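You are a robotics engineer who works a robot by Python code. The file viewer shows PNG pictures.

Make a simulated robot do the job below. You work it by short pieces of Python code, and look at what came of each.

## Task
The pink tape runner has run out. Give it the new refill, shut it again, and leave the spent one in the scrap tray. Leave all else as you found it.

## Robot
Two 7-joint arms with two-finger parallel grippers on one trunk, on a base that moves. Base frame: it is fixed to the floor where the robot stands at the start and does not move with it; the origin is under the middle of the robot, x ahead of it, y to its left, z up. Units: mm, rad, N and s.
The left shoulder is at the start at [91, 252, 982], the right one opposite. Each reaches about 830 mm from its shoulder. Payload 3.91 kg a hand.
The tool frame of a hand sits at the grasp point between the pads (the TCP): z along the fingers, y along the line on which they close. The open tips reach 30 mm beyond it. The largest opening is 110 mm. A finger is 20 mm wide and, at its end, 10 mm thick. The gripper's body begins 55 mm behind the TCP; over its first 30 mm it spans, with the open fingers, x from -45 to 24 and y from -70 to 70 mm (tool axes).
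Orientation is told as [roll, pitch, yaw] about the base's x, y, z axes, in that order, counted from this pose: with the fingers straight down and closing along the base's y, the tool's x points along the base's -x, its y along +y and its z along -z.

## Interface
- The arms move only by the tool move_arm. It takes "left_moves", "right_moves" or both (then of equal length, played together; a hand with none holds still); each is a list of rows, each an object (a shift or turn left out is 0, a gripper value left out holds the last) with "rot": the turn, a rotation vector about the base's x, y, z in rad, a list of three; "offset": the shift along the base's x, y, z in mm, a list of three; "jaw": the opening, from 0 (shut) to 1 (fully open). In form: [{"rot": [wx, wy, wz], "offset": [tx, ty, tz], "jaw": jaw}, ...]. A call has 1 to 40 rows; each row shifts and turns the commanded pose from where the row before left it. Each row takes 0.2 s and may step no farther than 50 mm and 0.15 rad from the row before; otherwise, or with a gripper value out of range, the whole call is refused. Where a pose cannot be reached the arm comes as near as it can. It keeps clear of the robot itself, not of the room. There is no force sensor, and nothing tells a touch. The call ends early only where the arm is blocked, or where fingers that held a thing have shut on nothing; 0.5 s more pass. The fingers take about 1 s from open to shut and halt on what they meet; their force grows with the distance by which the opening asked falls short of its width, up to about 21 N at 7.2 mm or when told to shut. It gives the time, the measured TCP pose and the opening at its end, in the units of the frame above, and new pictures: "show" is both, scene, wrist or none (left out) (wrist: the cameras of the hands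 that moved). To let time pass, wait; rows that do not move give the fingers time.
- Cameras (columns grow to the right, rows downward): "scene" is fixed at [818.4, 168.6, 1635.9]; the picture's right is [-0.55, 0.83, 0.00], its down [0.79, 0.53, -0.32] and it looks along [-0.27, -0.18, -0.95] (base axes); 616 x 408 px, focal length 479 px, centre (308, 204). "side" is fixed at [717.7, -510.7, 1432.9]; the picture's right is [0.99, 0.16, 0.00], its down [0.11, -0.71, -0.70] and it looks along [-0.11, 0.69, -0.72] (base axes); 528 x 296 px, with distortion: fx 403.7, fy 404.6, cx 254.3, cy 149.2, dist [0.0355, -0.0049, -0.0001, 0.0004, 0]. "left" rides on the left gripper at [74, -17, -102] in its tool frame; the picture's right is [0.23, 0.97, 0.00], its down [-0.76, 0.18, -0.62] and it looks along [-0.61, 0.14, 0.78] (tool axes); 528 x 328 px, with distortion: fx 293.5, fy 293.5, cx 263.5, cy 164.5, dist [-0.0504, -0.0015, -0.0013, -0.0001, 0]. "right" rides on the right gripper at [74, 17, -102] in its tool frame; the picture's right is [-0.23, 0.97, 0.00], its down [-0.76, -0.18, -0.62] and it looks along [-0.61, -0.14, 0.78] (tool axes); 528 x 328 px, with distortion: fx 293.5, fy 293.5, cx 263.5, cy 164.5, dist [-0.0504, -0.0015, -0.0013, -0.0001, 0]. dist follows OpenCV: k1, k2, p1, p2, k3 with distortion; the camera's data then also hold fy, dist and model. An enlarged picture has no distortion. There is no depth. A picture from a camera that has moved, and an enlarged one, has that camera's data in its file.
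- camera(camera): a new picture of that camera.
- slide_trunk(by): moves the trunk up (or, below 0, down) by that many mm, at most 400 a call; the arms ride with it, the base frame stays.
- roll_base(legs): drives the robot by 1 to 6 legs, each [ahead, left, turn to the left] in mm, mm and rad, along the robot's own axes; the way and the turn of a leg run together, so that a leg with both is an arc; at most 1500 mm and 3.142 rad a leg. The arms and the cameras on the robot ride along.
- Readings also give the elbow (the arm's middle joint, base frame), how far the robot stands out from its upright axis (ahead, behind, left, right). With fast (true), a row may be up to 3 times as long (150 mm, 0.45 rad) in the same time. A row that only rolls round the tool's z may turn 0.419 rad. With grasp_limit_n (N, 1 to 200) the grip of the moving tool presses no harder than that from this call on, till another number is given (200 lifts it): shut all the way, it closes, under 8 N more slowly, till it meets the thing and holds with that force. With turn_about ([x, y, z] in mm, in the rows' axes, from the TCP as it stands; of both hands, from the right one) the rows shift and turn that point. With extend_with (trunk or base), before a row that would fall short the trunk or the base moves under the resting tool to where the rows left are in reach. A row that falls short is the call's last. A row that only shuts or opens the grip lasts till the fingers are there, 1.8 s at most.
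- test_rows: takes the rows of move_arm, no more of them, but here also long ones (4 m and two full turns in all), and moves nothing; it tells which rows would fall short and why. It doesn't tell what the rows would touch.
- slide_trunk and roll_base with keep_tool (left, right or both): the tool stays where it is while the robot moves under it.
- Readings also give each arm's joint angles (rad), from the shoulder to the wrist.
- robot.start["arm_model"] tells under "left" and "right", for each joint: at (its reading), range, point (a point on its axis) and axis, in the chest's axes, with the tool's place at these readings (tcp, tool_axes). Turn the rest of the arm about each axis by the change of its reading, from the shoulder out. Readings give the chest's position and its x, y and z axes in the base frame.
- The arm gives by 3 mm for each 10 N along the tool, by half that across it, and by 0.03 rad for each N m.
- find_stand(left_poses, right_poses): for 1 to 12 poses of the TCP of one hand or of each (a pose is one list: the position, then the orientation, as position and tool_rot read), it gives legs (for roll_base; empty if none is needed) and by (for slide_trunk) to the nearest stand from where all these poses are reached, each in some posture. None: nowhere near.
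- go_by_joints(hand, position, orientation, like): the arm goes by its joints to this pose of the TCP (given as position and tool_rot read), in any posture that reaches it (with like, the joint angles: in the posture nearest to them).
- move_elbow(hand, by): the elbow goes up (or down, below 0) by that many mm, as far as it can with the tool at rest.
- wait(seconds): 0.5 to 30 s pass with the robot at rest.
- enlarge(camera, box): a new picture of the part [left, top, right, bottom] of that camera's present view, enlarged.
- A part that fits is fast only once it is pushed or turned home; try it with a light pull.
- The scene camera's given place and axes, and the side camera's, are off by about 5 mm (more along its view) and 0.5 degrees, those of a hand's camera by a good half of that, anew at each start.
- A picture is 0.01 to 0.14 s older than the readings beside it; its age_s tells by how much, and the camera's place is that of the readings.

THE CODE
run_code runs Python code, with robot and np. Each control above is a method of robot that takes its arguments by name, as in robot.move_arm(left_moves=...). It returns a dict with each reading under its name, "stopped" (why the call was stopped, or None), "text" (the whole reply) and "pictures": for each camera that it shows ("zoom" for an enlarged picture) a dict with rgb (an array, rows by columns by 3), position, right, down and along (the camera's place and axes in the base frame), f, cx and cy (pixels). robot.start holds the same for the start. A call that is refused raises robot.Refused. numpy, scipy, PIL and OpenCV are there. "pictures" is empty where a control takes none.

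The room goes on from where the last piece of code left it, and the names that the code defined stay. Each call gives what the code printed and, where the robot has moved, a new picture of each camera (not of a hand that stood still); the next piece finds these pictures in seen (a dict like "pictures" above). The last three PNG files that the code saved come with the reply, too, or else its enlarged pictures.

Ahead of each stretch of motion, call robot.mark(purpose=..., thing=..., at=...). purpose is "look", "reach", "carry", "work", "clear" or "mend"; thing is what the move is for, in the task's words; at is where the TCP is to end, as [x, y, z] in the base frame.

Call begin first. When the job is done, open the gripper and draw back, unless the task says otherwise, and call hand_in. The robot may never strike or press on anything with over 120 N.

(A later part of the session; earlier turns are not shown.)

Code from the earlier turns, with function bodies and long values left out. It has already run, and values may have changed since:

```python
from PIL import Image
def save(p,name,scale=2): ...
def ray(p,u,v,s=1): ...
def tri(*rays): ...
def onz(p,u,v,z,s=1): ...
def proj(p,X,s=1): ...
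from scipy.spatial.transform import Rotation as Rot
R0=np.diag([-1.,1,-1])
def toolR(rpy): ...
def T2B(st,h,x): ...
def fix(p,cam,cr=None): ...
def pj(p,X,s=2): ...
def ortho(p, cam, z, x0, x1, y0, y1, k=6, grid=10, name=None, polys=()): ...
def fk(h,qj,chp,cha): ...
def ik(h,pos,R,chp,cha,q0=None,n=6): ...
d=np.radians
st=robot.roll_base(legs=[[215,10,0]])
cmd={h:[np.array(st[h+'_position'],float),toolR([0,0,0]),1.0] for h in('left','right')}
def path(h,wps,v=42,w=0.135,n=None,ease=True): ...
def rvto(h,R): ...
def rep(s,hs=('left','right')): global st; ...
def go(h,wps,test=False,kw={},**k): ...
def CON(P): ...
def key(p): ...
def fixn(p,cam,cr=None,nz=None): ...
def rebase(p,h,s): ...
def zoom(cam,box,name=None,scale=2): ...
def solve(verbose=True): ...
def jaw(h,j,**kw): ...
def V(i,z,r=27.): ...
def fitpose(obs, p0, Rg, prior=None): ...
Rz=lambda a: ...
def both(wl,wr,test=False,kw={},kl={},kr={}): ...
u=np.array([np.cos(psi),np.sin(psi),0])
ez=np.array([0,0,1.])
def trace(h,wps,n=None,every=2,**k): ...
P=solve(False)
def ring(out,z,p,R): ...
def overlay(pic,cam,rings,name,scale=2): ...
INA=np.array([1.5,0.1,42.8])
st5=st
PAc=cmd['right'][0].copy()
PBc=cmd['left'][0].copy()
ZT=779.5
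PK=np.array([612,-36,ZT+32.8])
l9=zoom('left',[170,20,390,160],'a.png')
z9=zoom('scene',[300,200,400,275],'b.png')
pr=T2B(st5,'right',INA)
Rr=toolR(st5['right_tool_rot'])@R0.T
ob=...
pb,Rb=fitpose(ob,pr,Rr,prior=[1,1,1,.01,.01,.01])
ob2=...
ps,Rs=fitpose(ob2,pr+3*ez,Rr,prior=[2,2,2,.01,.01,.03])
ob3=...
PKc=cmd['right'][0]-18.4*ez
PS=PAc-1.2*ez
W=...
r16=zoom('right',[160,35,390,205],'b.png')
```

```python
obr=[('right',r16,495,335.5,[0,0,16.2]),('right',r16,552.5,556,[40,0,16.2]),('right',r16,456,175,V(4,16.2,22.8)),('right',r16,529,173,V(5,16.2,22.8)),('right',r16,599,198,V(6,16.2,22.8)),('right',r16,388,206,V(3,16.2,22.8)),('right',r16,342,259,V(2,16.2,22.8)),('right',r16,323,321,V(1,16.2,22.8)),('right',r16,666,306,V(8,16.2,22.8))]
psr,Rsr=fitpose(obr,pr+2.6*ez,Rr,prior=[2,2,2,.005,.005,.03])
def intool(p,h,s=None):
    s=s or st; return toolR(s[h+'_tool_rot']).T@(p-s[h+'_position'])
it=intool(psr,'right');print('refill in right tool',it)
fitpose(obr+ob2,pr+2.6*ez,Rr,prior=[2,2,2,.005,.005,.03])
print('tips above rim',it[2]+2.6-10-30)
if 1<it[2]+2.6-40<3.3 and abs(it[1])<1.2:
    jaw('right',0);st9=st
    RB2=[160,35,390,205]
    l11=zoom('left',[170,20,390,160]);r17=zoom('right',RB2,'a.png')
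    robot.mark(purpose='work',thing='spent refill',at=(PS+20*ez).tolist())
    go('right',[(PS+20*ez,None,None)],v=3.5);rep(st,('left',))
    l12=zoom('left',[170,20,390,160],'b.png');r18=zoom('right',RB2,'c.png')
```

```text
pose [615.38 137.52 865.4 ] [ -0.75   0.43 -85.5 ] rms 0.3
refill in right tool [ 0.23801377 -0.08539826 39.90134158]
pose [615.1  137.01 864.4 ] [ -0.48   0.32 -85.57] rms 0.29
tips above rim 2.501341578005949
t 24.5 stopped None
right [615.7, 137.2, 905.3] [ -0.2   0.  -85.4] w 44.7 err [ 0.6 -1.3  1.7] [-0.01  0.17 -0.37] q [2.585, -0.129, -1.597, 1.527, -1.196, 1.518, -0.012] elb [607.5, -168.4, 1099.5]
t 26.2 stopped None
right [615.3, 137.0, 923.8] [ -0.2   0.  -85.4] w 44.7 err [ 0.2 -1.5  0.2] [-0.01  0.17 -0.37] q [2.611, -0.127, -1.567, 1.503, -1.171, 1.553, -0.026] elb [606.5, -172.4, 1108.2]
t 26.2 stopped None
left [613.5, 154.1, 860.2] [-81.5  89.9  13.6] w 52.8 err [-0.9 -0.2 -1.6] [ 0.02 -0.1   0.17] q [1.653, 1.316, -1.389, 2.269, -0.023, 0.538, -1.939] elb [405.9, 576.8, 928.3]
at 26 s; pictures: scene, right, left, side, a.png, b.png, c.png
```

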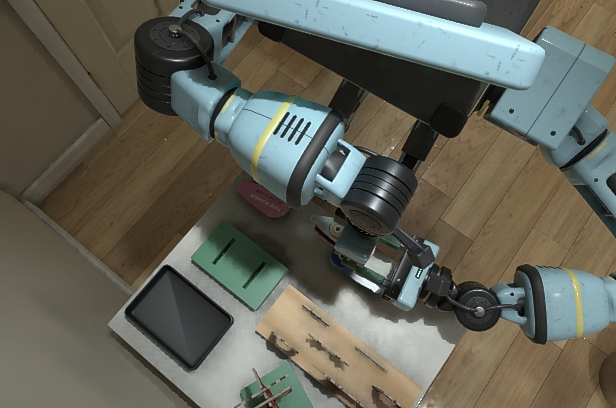

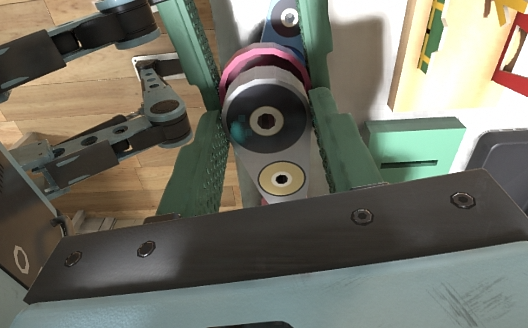

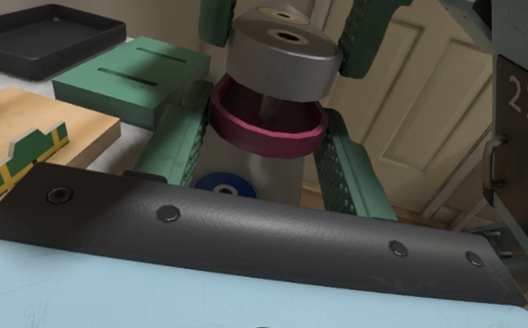

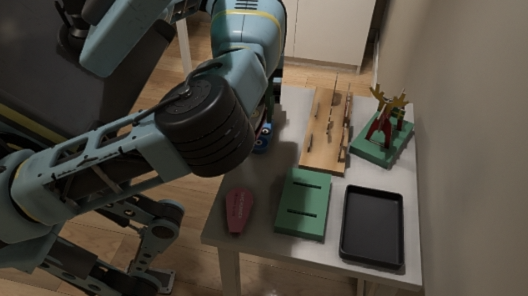

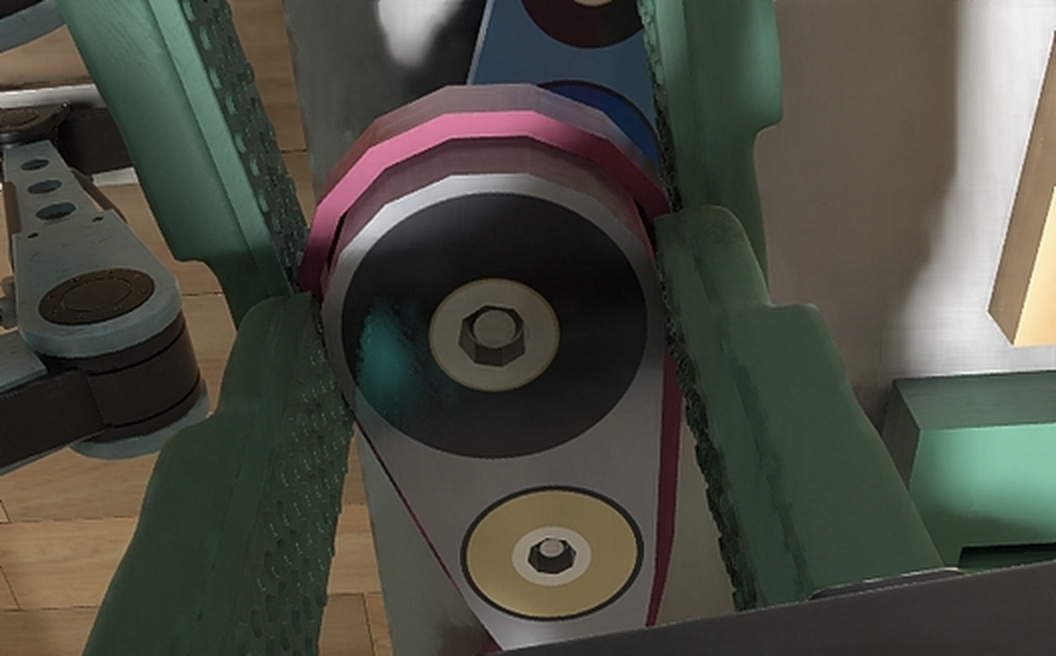

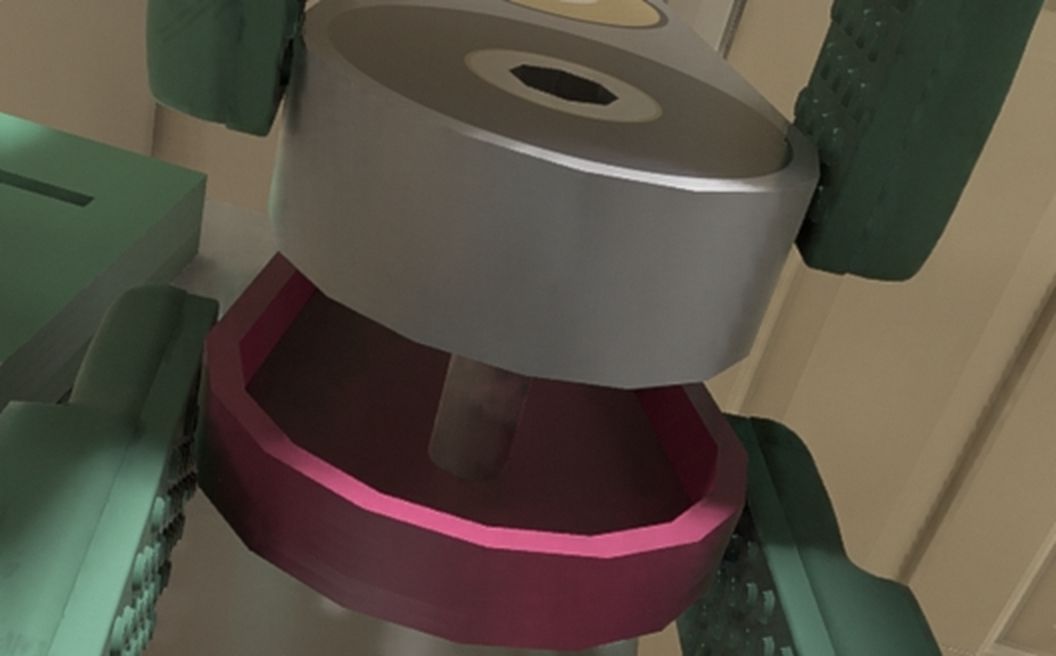

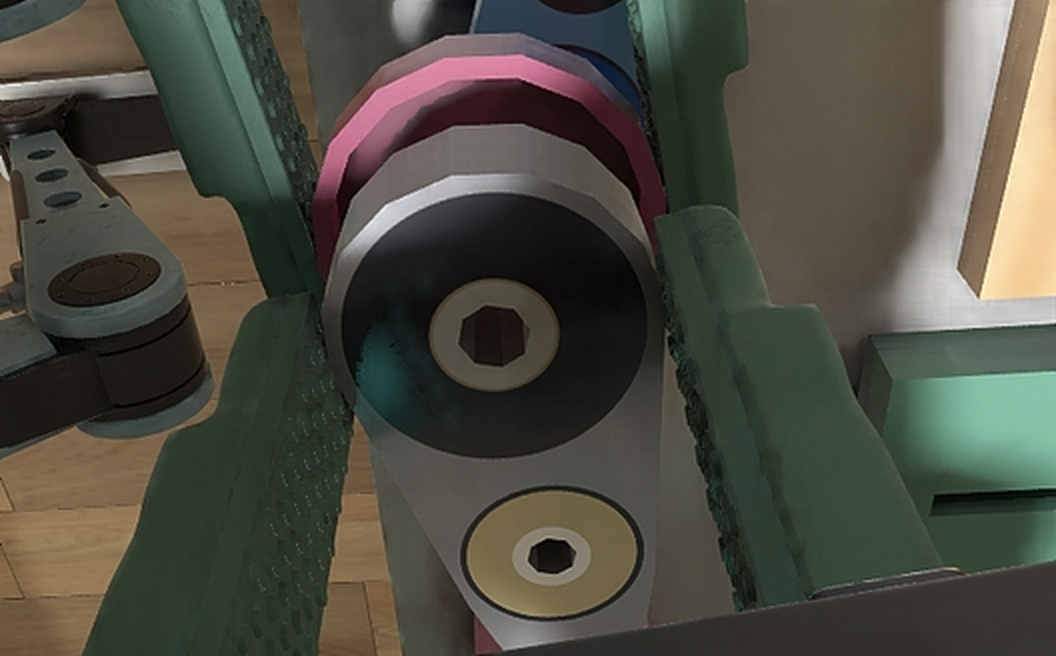

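```python
t1=zoom('scene',[105,255,255,380]);t2=zoom('side',[320,175,425,280])
ims=[]
for z in (798,804):
    ims.append(np.concatenate([ortho(t1,'scene',z,790,950,-160,40,k=3,grid=20),ortho(t2,'side',z,790,950,-160,40,k=3,grid=20)],1))
Image.fromarray((255*(np.concatenate(ims,0)/255.)**.6).astype(np.uint8)).save('a.png')
save({'rgb':(255*(t2['rgb']/255.)**.5).astype(np.uint8)},'b.png')
```

```text
at 26 s; pictures: a.png, b.png
```

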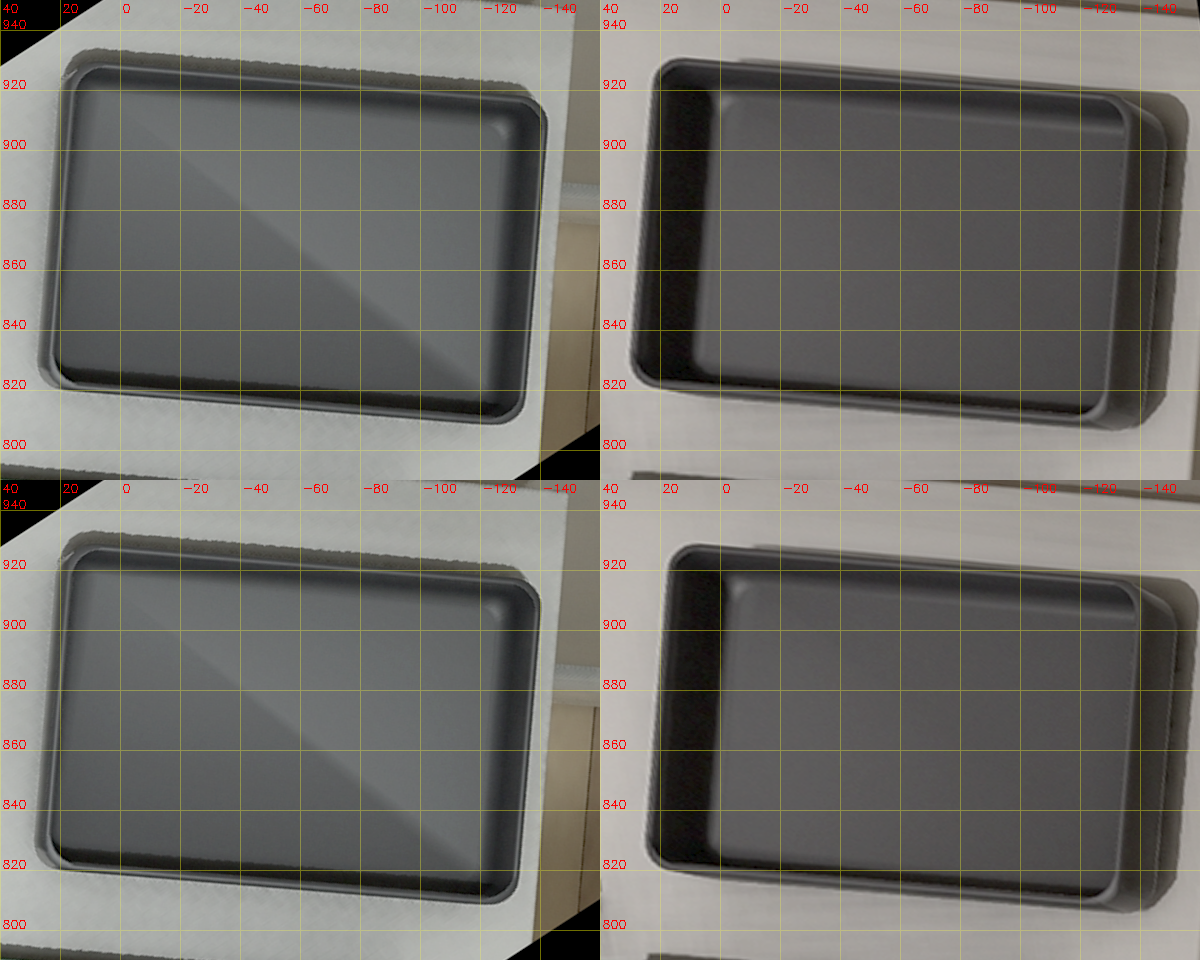

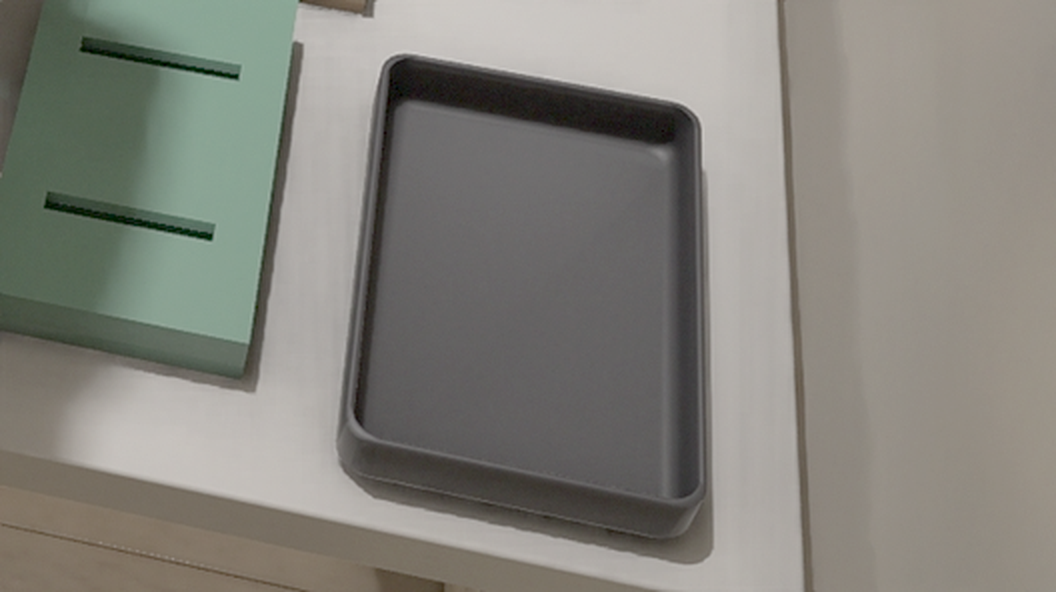

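```python
ER=np.array([.4,-1.4,1.2])   # reading minus my command
PT=np.array([869,-25,822.7])-ER
WR=[(np.array([618,115,938]),None,None),(np.array([690,25,930]),None,None),(np.array([810,-20,895]),None,None),(PT+38*ez,None,None),(PT+9*ez,None,None)]
WL=[(PBc-145*u,None,None)]
both(WL,WR,test=True,kr=dict(v=32))
rows,_=path('right',WR,v=32);print(np.round(cmd['right'][0]+np.cumsum([r['offset'] for r in rows],0)))
```

```text
13 every row is in reach
[[616. 124. 934.]
 [622. 101. 938.]
 [640.  72. 936.]
 [664.  46. 933.]
 [690.  25. 930.]
 [716.  10. 925.]
 [746.  -3. 917.]
 [778. -14. 907.]
 [808. -20. 896.]
 [843. -22. 882.]
 [868. -24. 863.]
 [869. -24. 843.]
 [869. -24. 830.]]
at 26 s; pictures: scene, side
```

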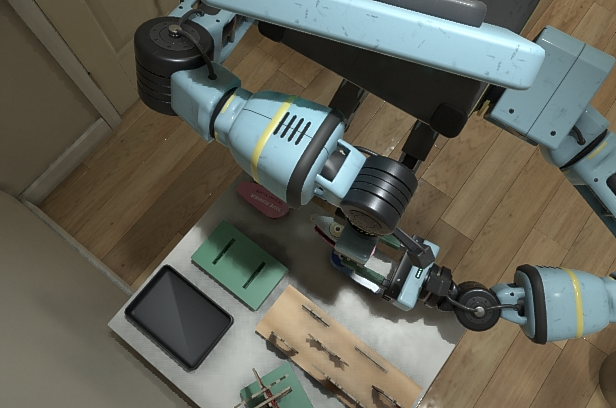

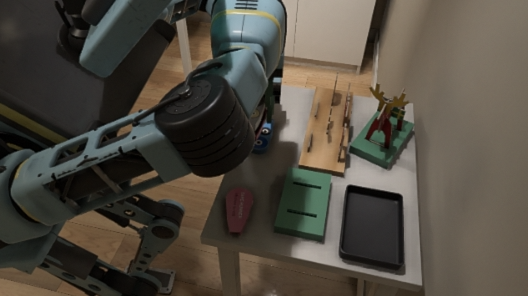

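```python
def run2(segs,kw={},test=False):
    """segs: list of (wl or None, wr or None, options); played as one call"""
    keep={h:[np.copy(a) for a in cmd[h]] for h in cmd};L=[];Rr_=[]
    for wl,wr,k in segs:
        n=max(len(path(h,w,**k)[0]) for h,w in(('left',wl),('right',wr)) if w)
        k={**k,'n':n}
        for h,w,o in(('left',wl,L),('right',wr,Rr_)):
            if w: rows,cmd[h]=path(h,w,**k);o+=rows
            else: o+=[{'offset':[0,0,0]}]*n
    a={}
    if any(s[0] for s in segs): a['left_moves']=L
    if any(s[1] for s in segs): a['right_moves']=Rr_
    if test:
        cmd.update(keep);print(len(L),robot.test_rows(**a)['text']);return L,Rr_
    try: s=robot.move_arm(**a,**kw)
    except robot.Refused: cmd.update(keep);raise
    rep(s)
    if s['stopped']: print(s['text'])
robot.mark(purpose='carry',thing='spent refill',at=(PT+ER).tolist())
run2([(WL,WR,dict(v=32)),(None,[(PT,None,None)],dict(v=4.6,ease=False))])
r19=zoom('right',RB2,'a.png');zoom('side',[320,175,425,280],'b.png');z11=zoom('scene',[315,225,455,330],'c.png');
```

```text
t 29.6 stopped None
left [600.2, 299.6, 861.6] [-81.2  90.   14. ] w 52.8 err [-1.6  0.9 -0.2] [ 0.01 -0.04  0.23] q [1.56, 1.621, -1.342, 2.068, 0.056, 1.038, -2.021] elb [320.1, 593.2, 982.6]
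right [868.9, -25.0, 822.1] [ -0.1   0.  -85.4] w 44.7 err [ 0.3 -1.4  0.6] [-0.    0.06 -0.37] q [2.32, 0.04, -1.702, 0.866, -1.407, 1.546, -0.84] elb [637.3, -226.9, 1015.1]
at 30 s; pictures: scene, right, left, side, a.png, b.png, c.png
```

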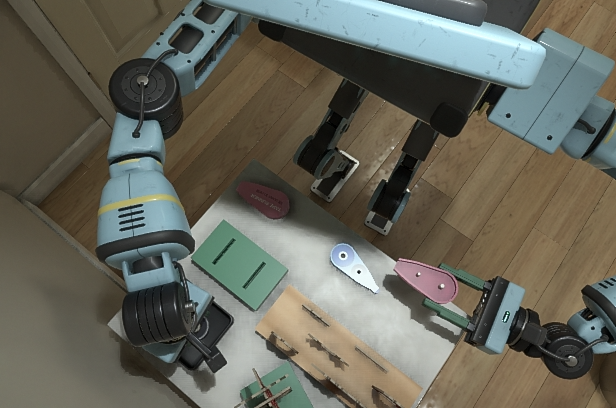

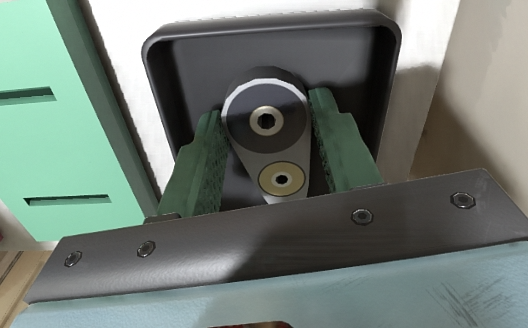

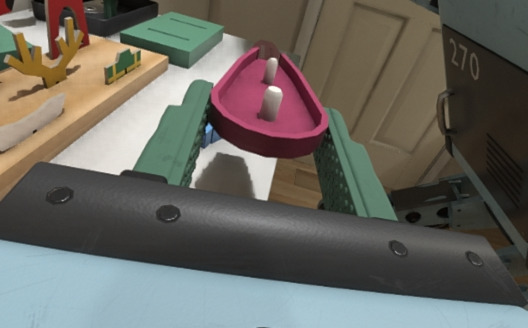

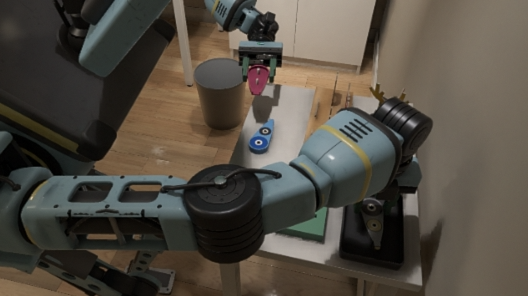

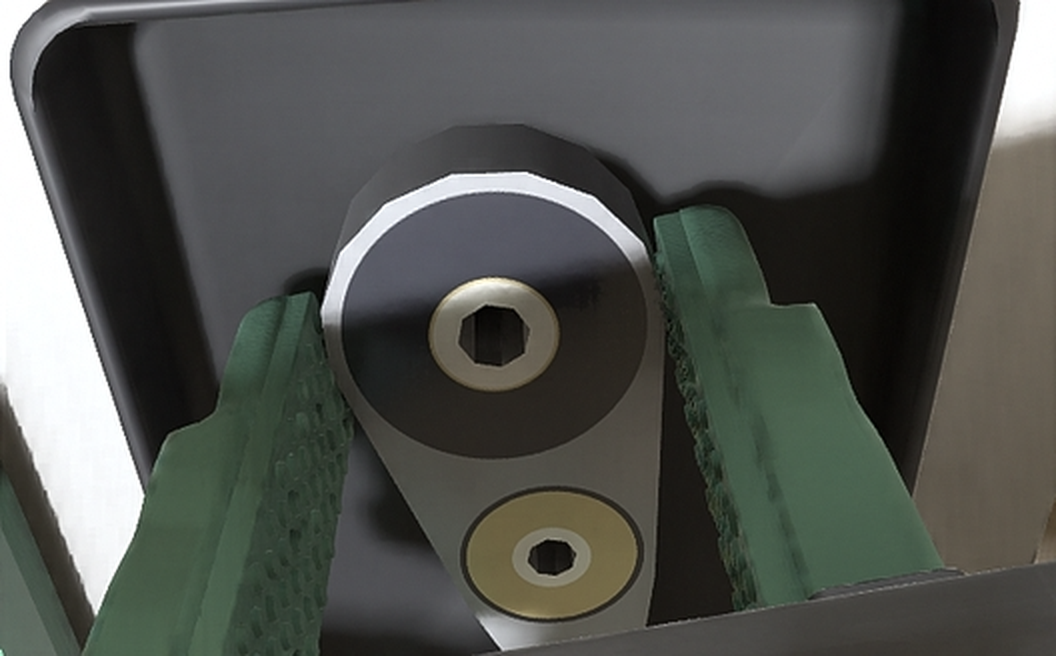

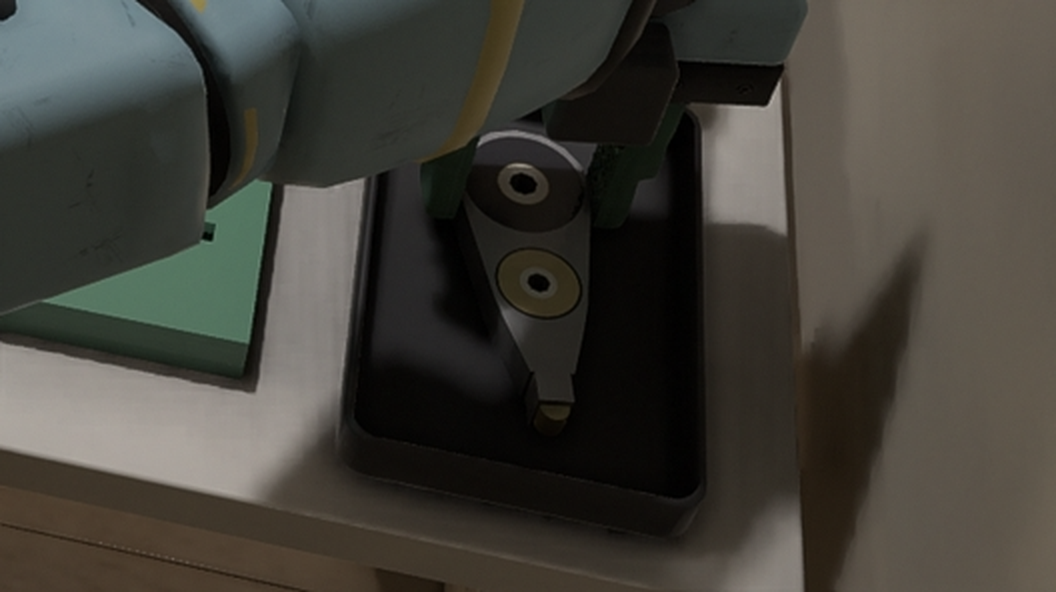

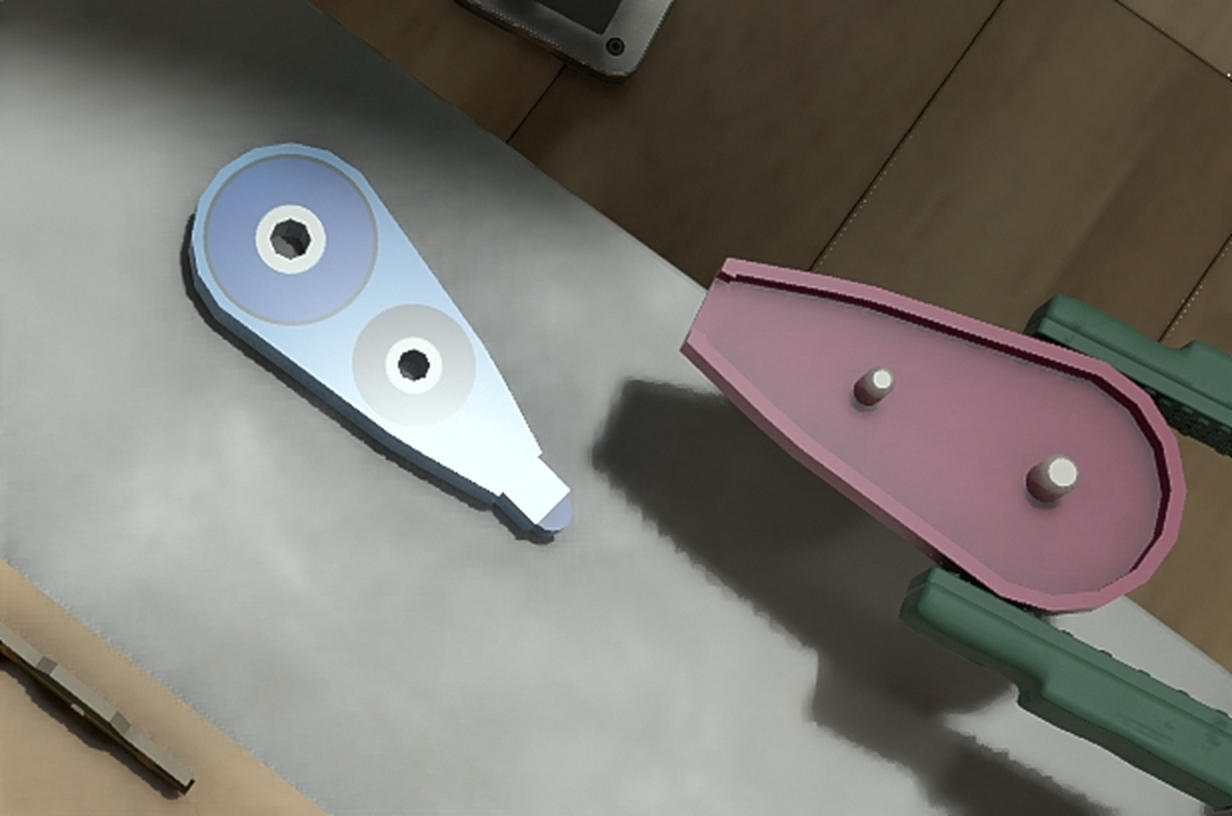

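```python
l13=zoom('left',[170,20,390,160],'c.png');st10=st
H1=P['H1'].copy();a2=(P['T1']+P['T2'])/2-H1;a2[2]=0;a2/=np.linalg.norm(a2);yawN=np.arctan2(a2[1],a2[0]);print(H1,np.degrees(yawN))
PN=np.r_[(H1+.4*a2)[:2],818.5]-ER
dy=yawN-d(-85.37)
W=[(PT+[0,0,45],[0,0,0.03],None),(np.array([790,-5,900]),[0,0,dy*.28],None),(np.array([680,55,895]),[0,0,dy*.64],None),(PN+28*ez,[0,0,dy],None)]
go('right',W,test=True,v=32)
robot.mark(purpose='clear',thing='spent refill',at=(PT+45*ez).tolist())
jaw('right',.56)
r20=zoom('right',RB2,'a.png')
```

```text
[627.13774565 122.39581152 796.31292688] 76.01798385103633
27 every row is in reach
t 30.2 stopped None
right [868.4, -23.6, 820.9] [ -0.1  -0.1 -85.4] w 61.7 err [-0.2  0.  -0.6] [-0.12  0.05 -0.37] q [2.318, 0.042, -1.703, 0.869, -1.408, 1.545, -0.838] elb [637.3, -226.9, 1015.1]
at 30 s; pictures: scene, right, side, c.png, a.png
```

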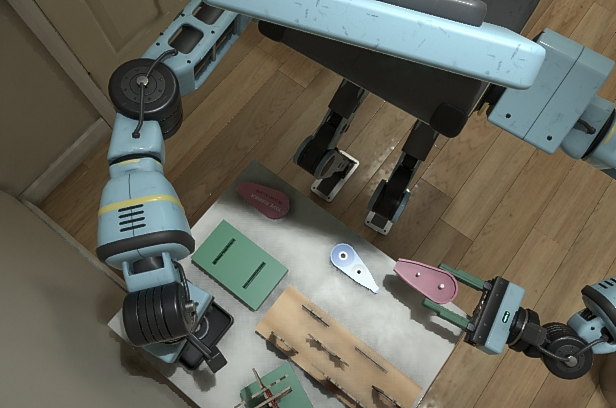

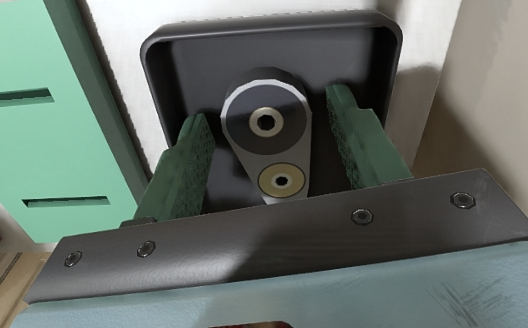

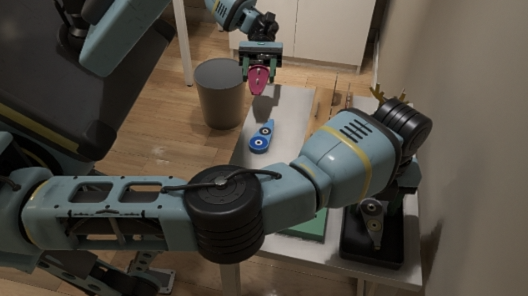

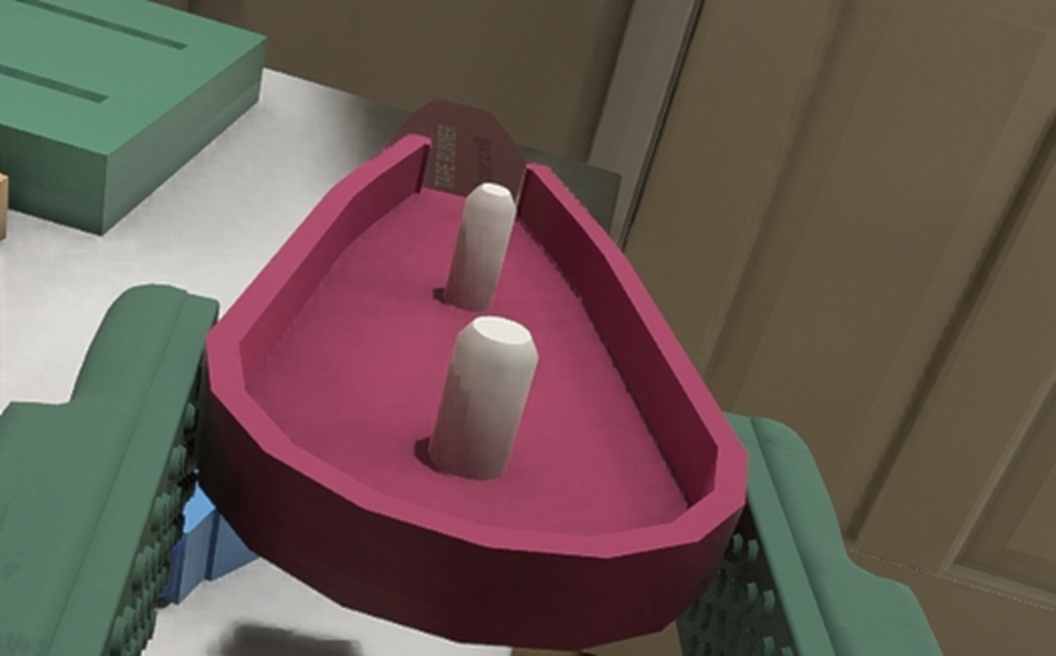

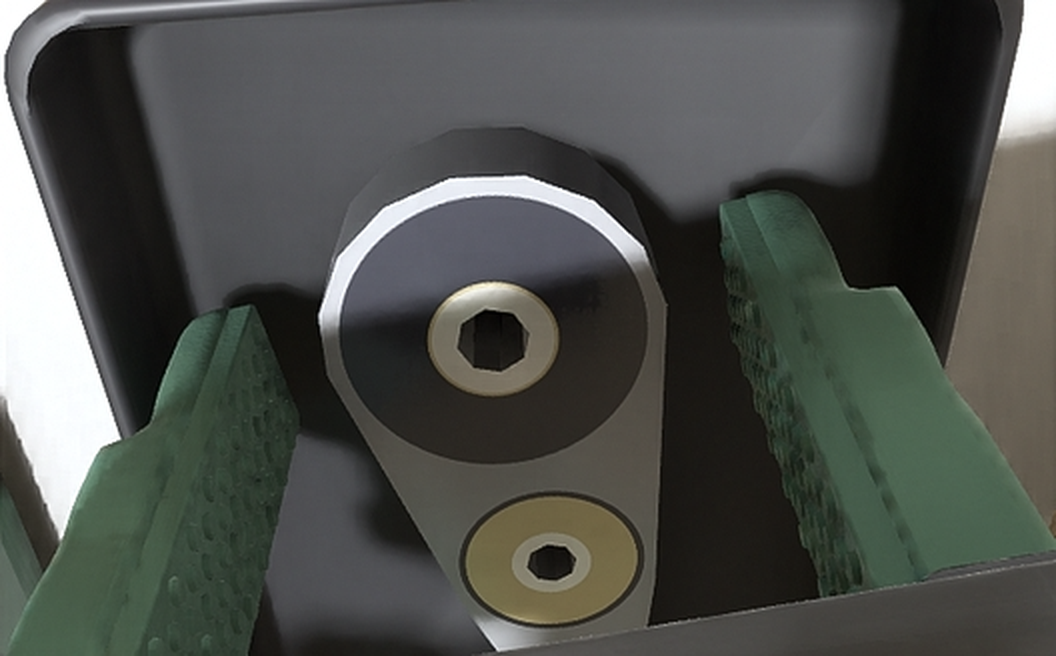

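```python
robot.mark(purpose='reach',thing='new refill',at=(PN+ER).tolist())
go('right',W,v=32)
st11=st
r21=zoom('right',[160,20,390,190],'a.png');zoom('left',[130,0,430,200],'b.png');
```

```text
t 36.1 stopped None
right [627.8, 123.3, 845.3] [ 0.2 -0.1 76.2] w 61.7 err [ 1.  -0.9  0. ] [ 0.11  0.21 -0.18] q [2.334, -0.08, -1.529, 1.597, -1.447, 1.597, -2.793] elb [632.3, -186.4, 1024.1]
at 36 s; pictures: scene, right, left, side, a.png, b.png
```

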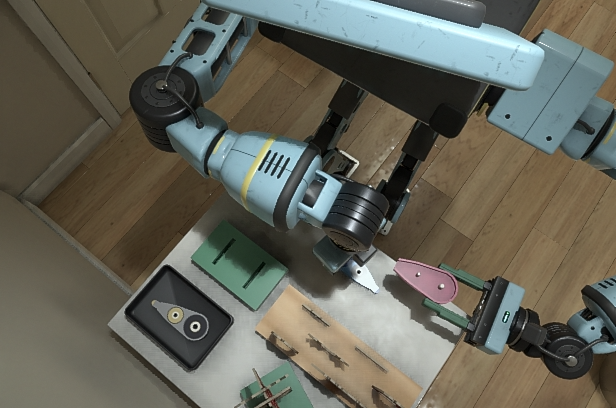

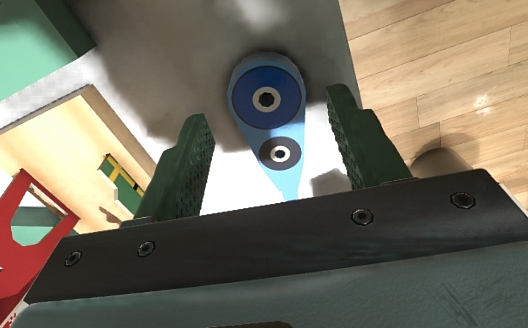

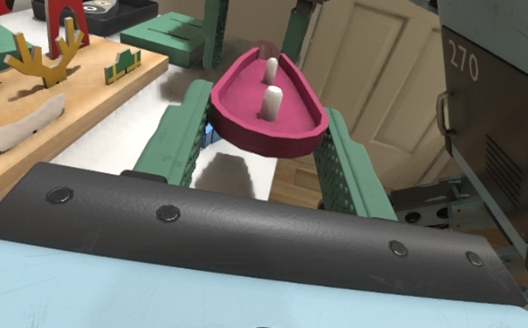

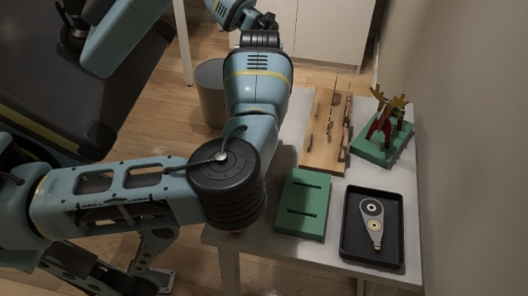

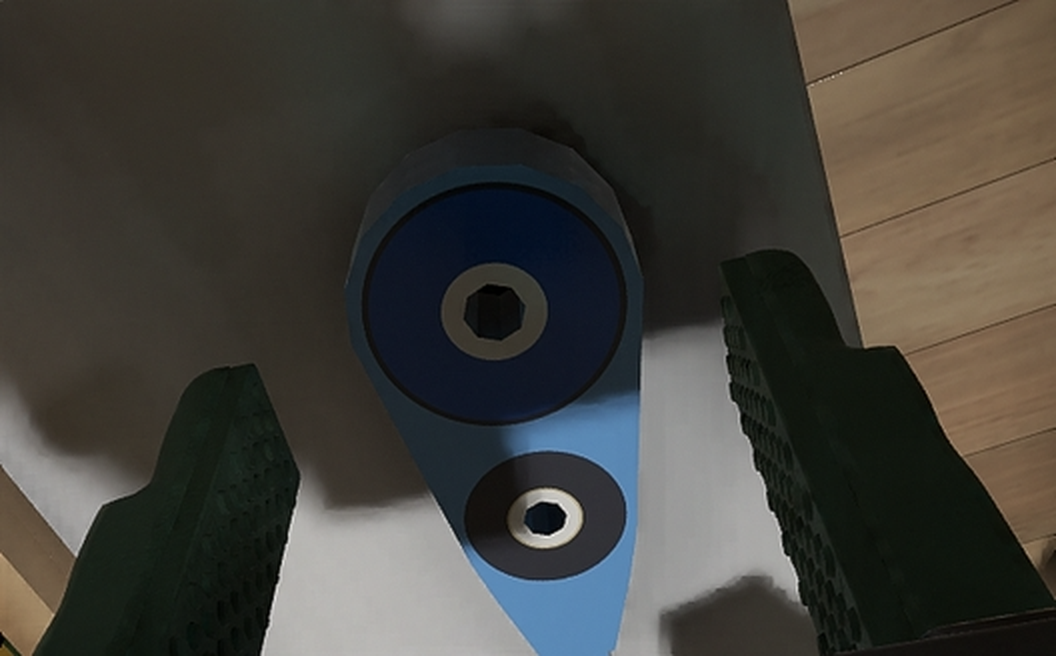

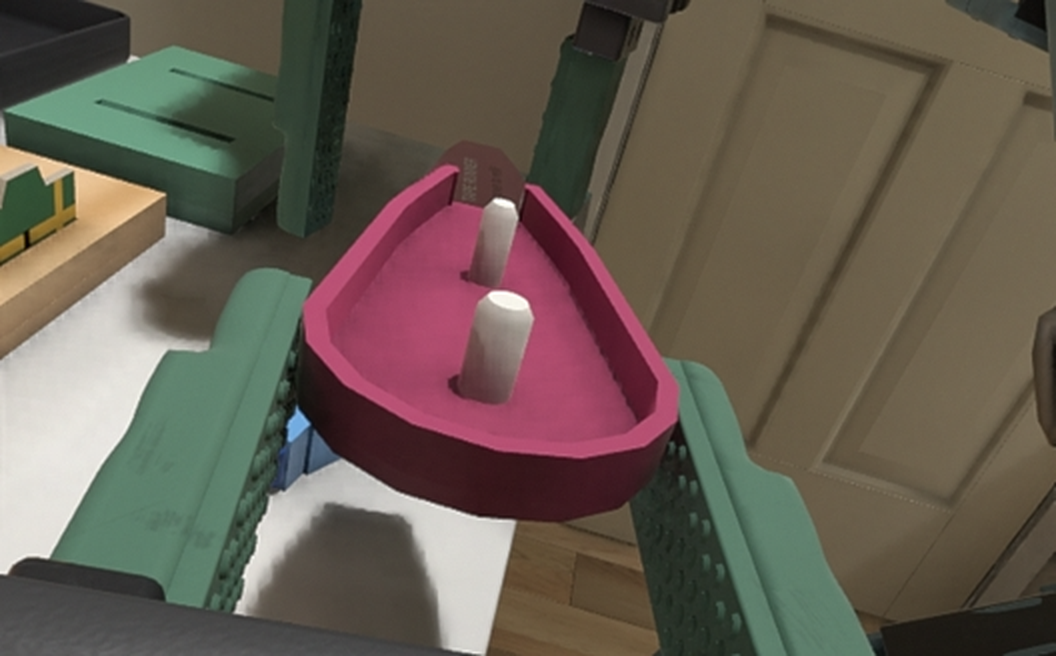

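```python
ob=[('right',r21,494.5,311.5,[0,0,16.2]),('right',r21,545.5,518.5,[40,0,16.2]),('right',r21,344,297,V(1,16.2,22.8)),('right',r21,644,284,V(8,16.2,22.8)),('right',r21,526,163,V(5,16.2,22.8)),('right',r21,348,354,V(0,16.2,22.8))]
pn_,Rn=fitpose(ob,np.r_[H1[:2],779],Rz(yawN),prior=[2,2,.7,.002,.002,.03])
it=intool(pn_,'right');print(it)
mv=toolR(st['right_tool_rot'])@(it-np.array([.3,0,39.5]));print(mv)
PN=cmd['right'][0]+mv
go('right',[(PN,None,None)],v=11)
jaw('right',0);st12=st
r22=zoom('right',RB2);save({'rgb':(255*(r22['rgb']/255.)**.7).astype(np.uint8)},'a.png')
```

```text
pose [627.91 124.02 779.74] [-0.14  0.13 76.43] rms 0.47
[-0.66488583 -0.19993839 65.55708888]
[  0.32926354   0.93952847 -26.05670226]
t 37.2 stopped None
right [627.1, 124.7, 819.5] [ 0.1  0.  76.1] w 61.7 err [-0.1 -0.4  0.3] [ 0.01  0.06 -0.3 ] q [2.295, -0.087, -1.567, 1.597, -1.487, 1.564, -2.787] elb [632.0, -181.3, 1007.9]
t 38.2 stopped None
right [627.1, 124.8, 819.5] [ 0.1  0.  76.1] w 44.6 err [-0.1 -0.3  0.3] [ 0.01  0.06 -0.3 ] q [2.295, -0.087, -1.567, 1.597, -1.489, 1.564, -2.787] elb [632.0, -181.3, 1007.9]
at 38 s; pictures: scene, right, left, side, a.png
```

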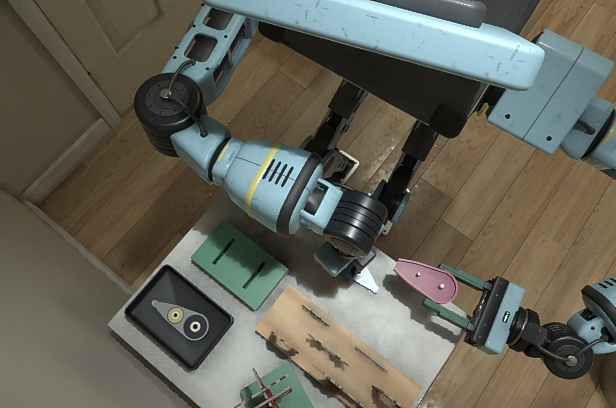

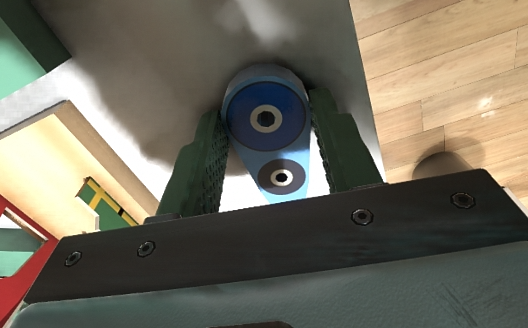

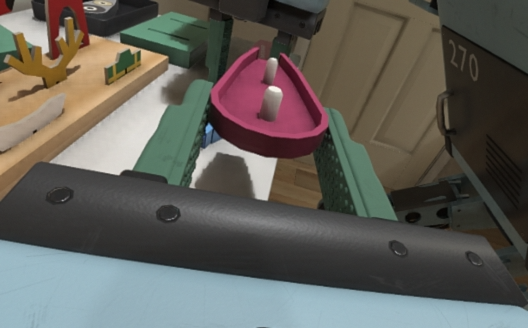

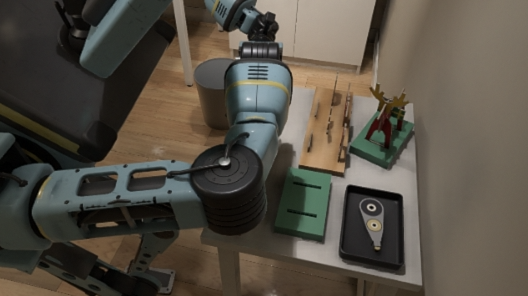

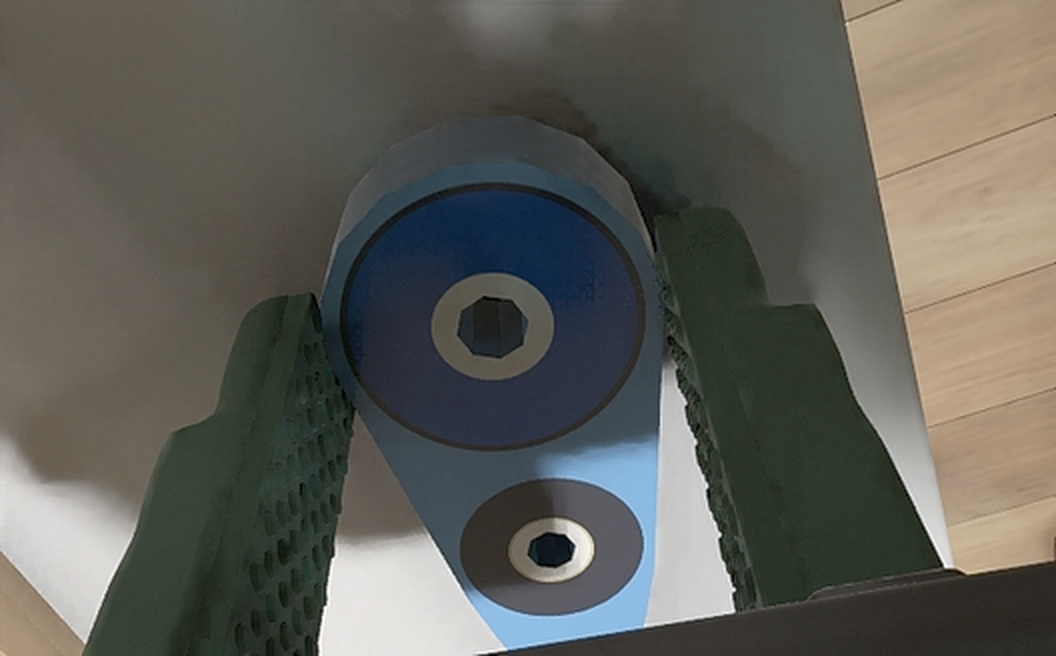

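```python
def inhand(pic,s,a,b,z):
    # hole centres on the tool plane z
    q=fix(pic,'right');R=toolR(s['right_tool_rot']);o=R.T@(q['position']-s['right_position']);out=[]
    for uv in(a,b):
        dd=R.T@ray(q,*uv,2)[1];out.append(o+dd*(z-o[2])/dd[2])
    v=out[1]-out[0];print(out[0].round(2),'len',np.linalg.norm(v).round(2),'yaw',np.degrees(np.arctan2(v[1],-v[0])).round(2));return out
inhand(r18,st9,(494,335),(552,556),39.6-16.2) if False else None
inhand(r17,st9,(494,335),(552,555.5),39.6-16.2);inhand(r22,st12,(492.5,326.5),(551.5,549.5),40-16.2)
PI=PS+1.0*u+.4*ez
dy2=-dy
Wa=[(PN+[-5,-8,22],[0,0,dy2*.07],None),(np.array([614,112,885]),[0,0,dy2*.33],None),(np.array([614,122,932]),[0,0,dy2*.62],None),(PI+24*ez,[0,0,dy2],None)]
rr,er=path('right',Wa,v=25);ll,el=path('left',[(PBc,None,None)],n=9)
ll=[{'offset':[0,0,0]}]*(len(rr)-9)+ll
print(np.c_[np.round(cmd['right'][0]+np.cumsum([r['offset'] for r in rr],0)),np.degrees(yawN+np.cumsum([r['rot'][2] for r in rr])).round(),np.round(cmd['left'][0]+np.cumsum([r['offset'] for r in ll],0))])
tx=robot.test_rows(left_moves=ll,right_moves=rr)['text'];print(tx)
if 'every row' in tx:
    robot.mark(purpose='carry',thing='new refill',at=(PI+ER).tolist())
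    s=robot.move_arm(left_moves=ll,right_moves=rr);cmd['left']=el;cmd['right']=er;rep(s);st13=st
    l14=zoom('left',[170,20,390,160],'a.png');r23=zoom('right',RB2,'b.png');zoom('scene',[295,195,385,265],'c.png')
```

```text
[ 0.9  -0.04 23.4 ] len 39.69 yaw 0.01
[1.96e+00 1.00e-02 2.38e+01] len 39.89 yaw 0.1
[[625. 122. 828.  72. 602. 299. 862.]
 [622. 117. 841.  65. 602. 299. 862.]
 [620. 115. 852.  56. 602. 299. 862.]
 [618. 114. 861.  48. 602. 299. 862.]
 [616. 113. 869.  40. 602. 299. 862.]
 [614. 112. 877.  32. 602. 299. 862.]
 [614. 112. 885.  23. 602. 299. 862.]
 [614. 113. 894.  15. 602. 299. 862.]
 [614. 114. 905.   7. 602. 299. 862.]
 [614. 116. 916.  -2. 602. 299. 862.]
 [614. 118. 925. -10. 602. 299. 862.]
 [614. 121. 931. -18. 602. 299. 862.]
 [614. 123. 932. -27. 603. 289. 862.]
 [614. 125. 932. -35. 604. 272. 862.]
 [614. 127. 932. -43. 606. 253. 862.]
 [614. 129. 932. -52. 608. 233. 862.]
 [614. 131. 931. -60. 609. 214. 862.]
 [615. 133. 930. -68. 611. 194. 862.]
 [615. 135. 929. -77. 613. 175. 862.]
 [615. 137. 929. -82. 614. 161. 862.]
 [615. 138. 928. -85. 614. 154. 862.]]
every row is in reach
t 42.8 stopped None
left [613.6, 154.5, 862.2] [-76.5  89.8  18.7] w 52.8 err [-0.8  0.2  0.4] [ 0.05 -0.15  0.23] q [1.653, 1.321, -1.389, 2.272, -0.021, 0.538, -1.941] elb [401.9, 578.0, 927.4]
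right [615.2, 138.5, 929.5] [  0.3  -0.1 -85.3] w 44.6 err [-0.   1.   1.5] [-0.03 -0.29 -0.26] q [2.67, -0.129, -1.614, 1.503, -1.112, 1.506, -0.051] elb [599.5, -171.5, 1127.5]
at 43 s; pictures: scene, right, left, side, a.png, b.png, c.png
```

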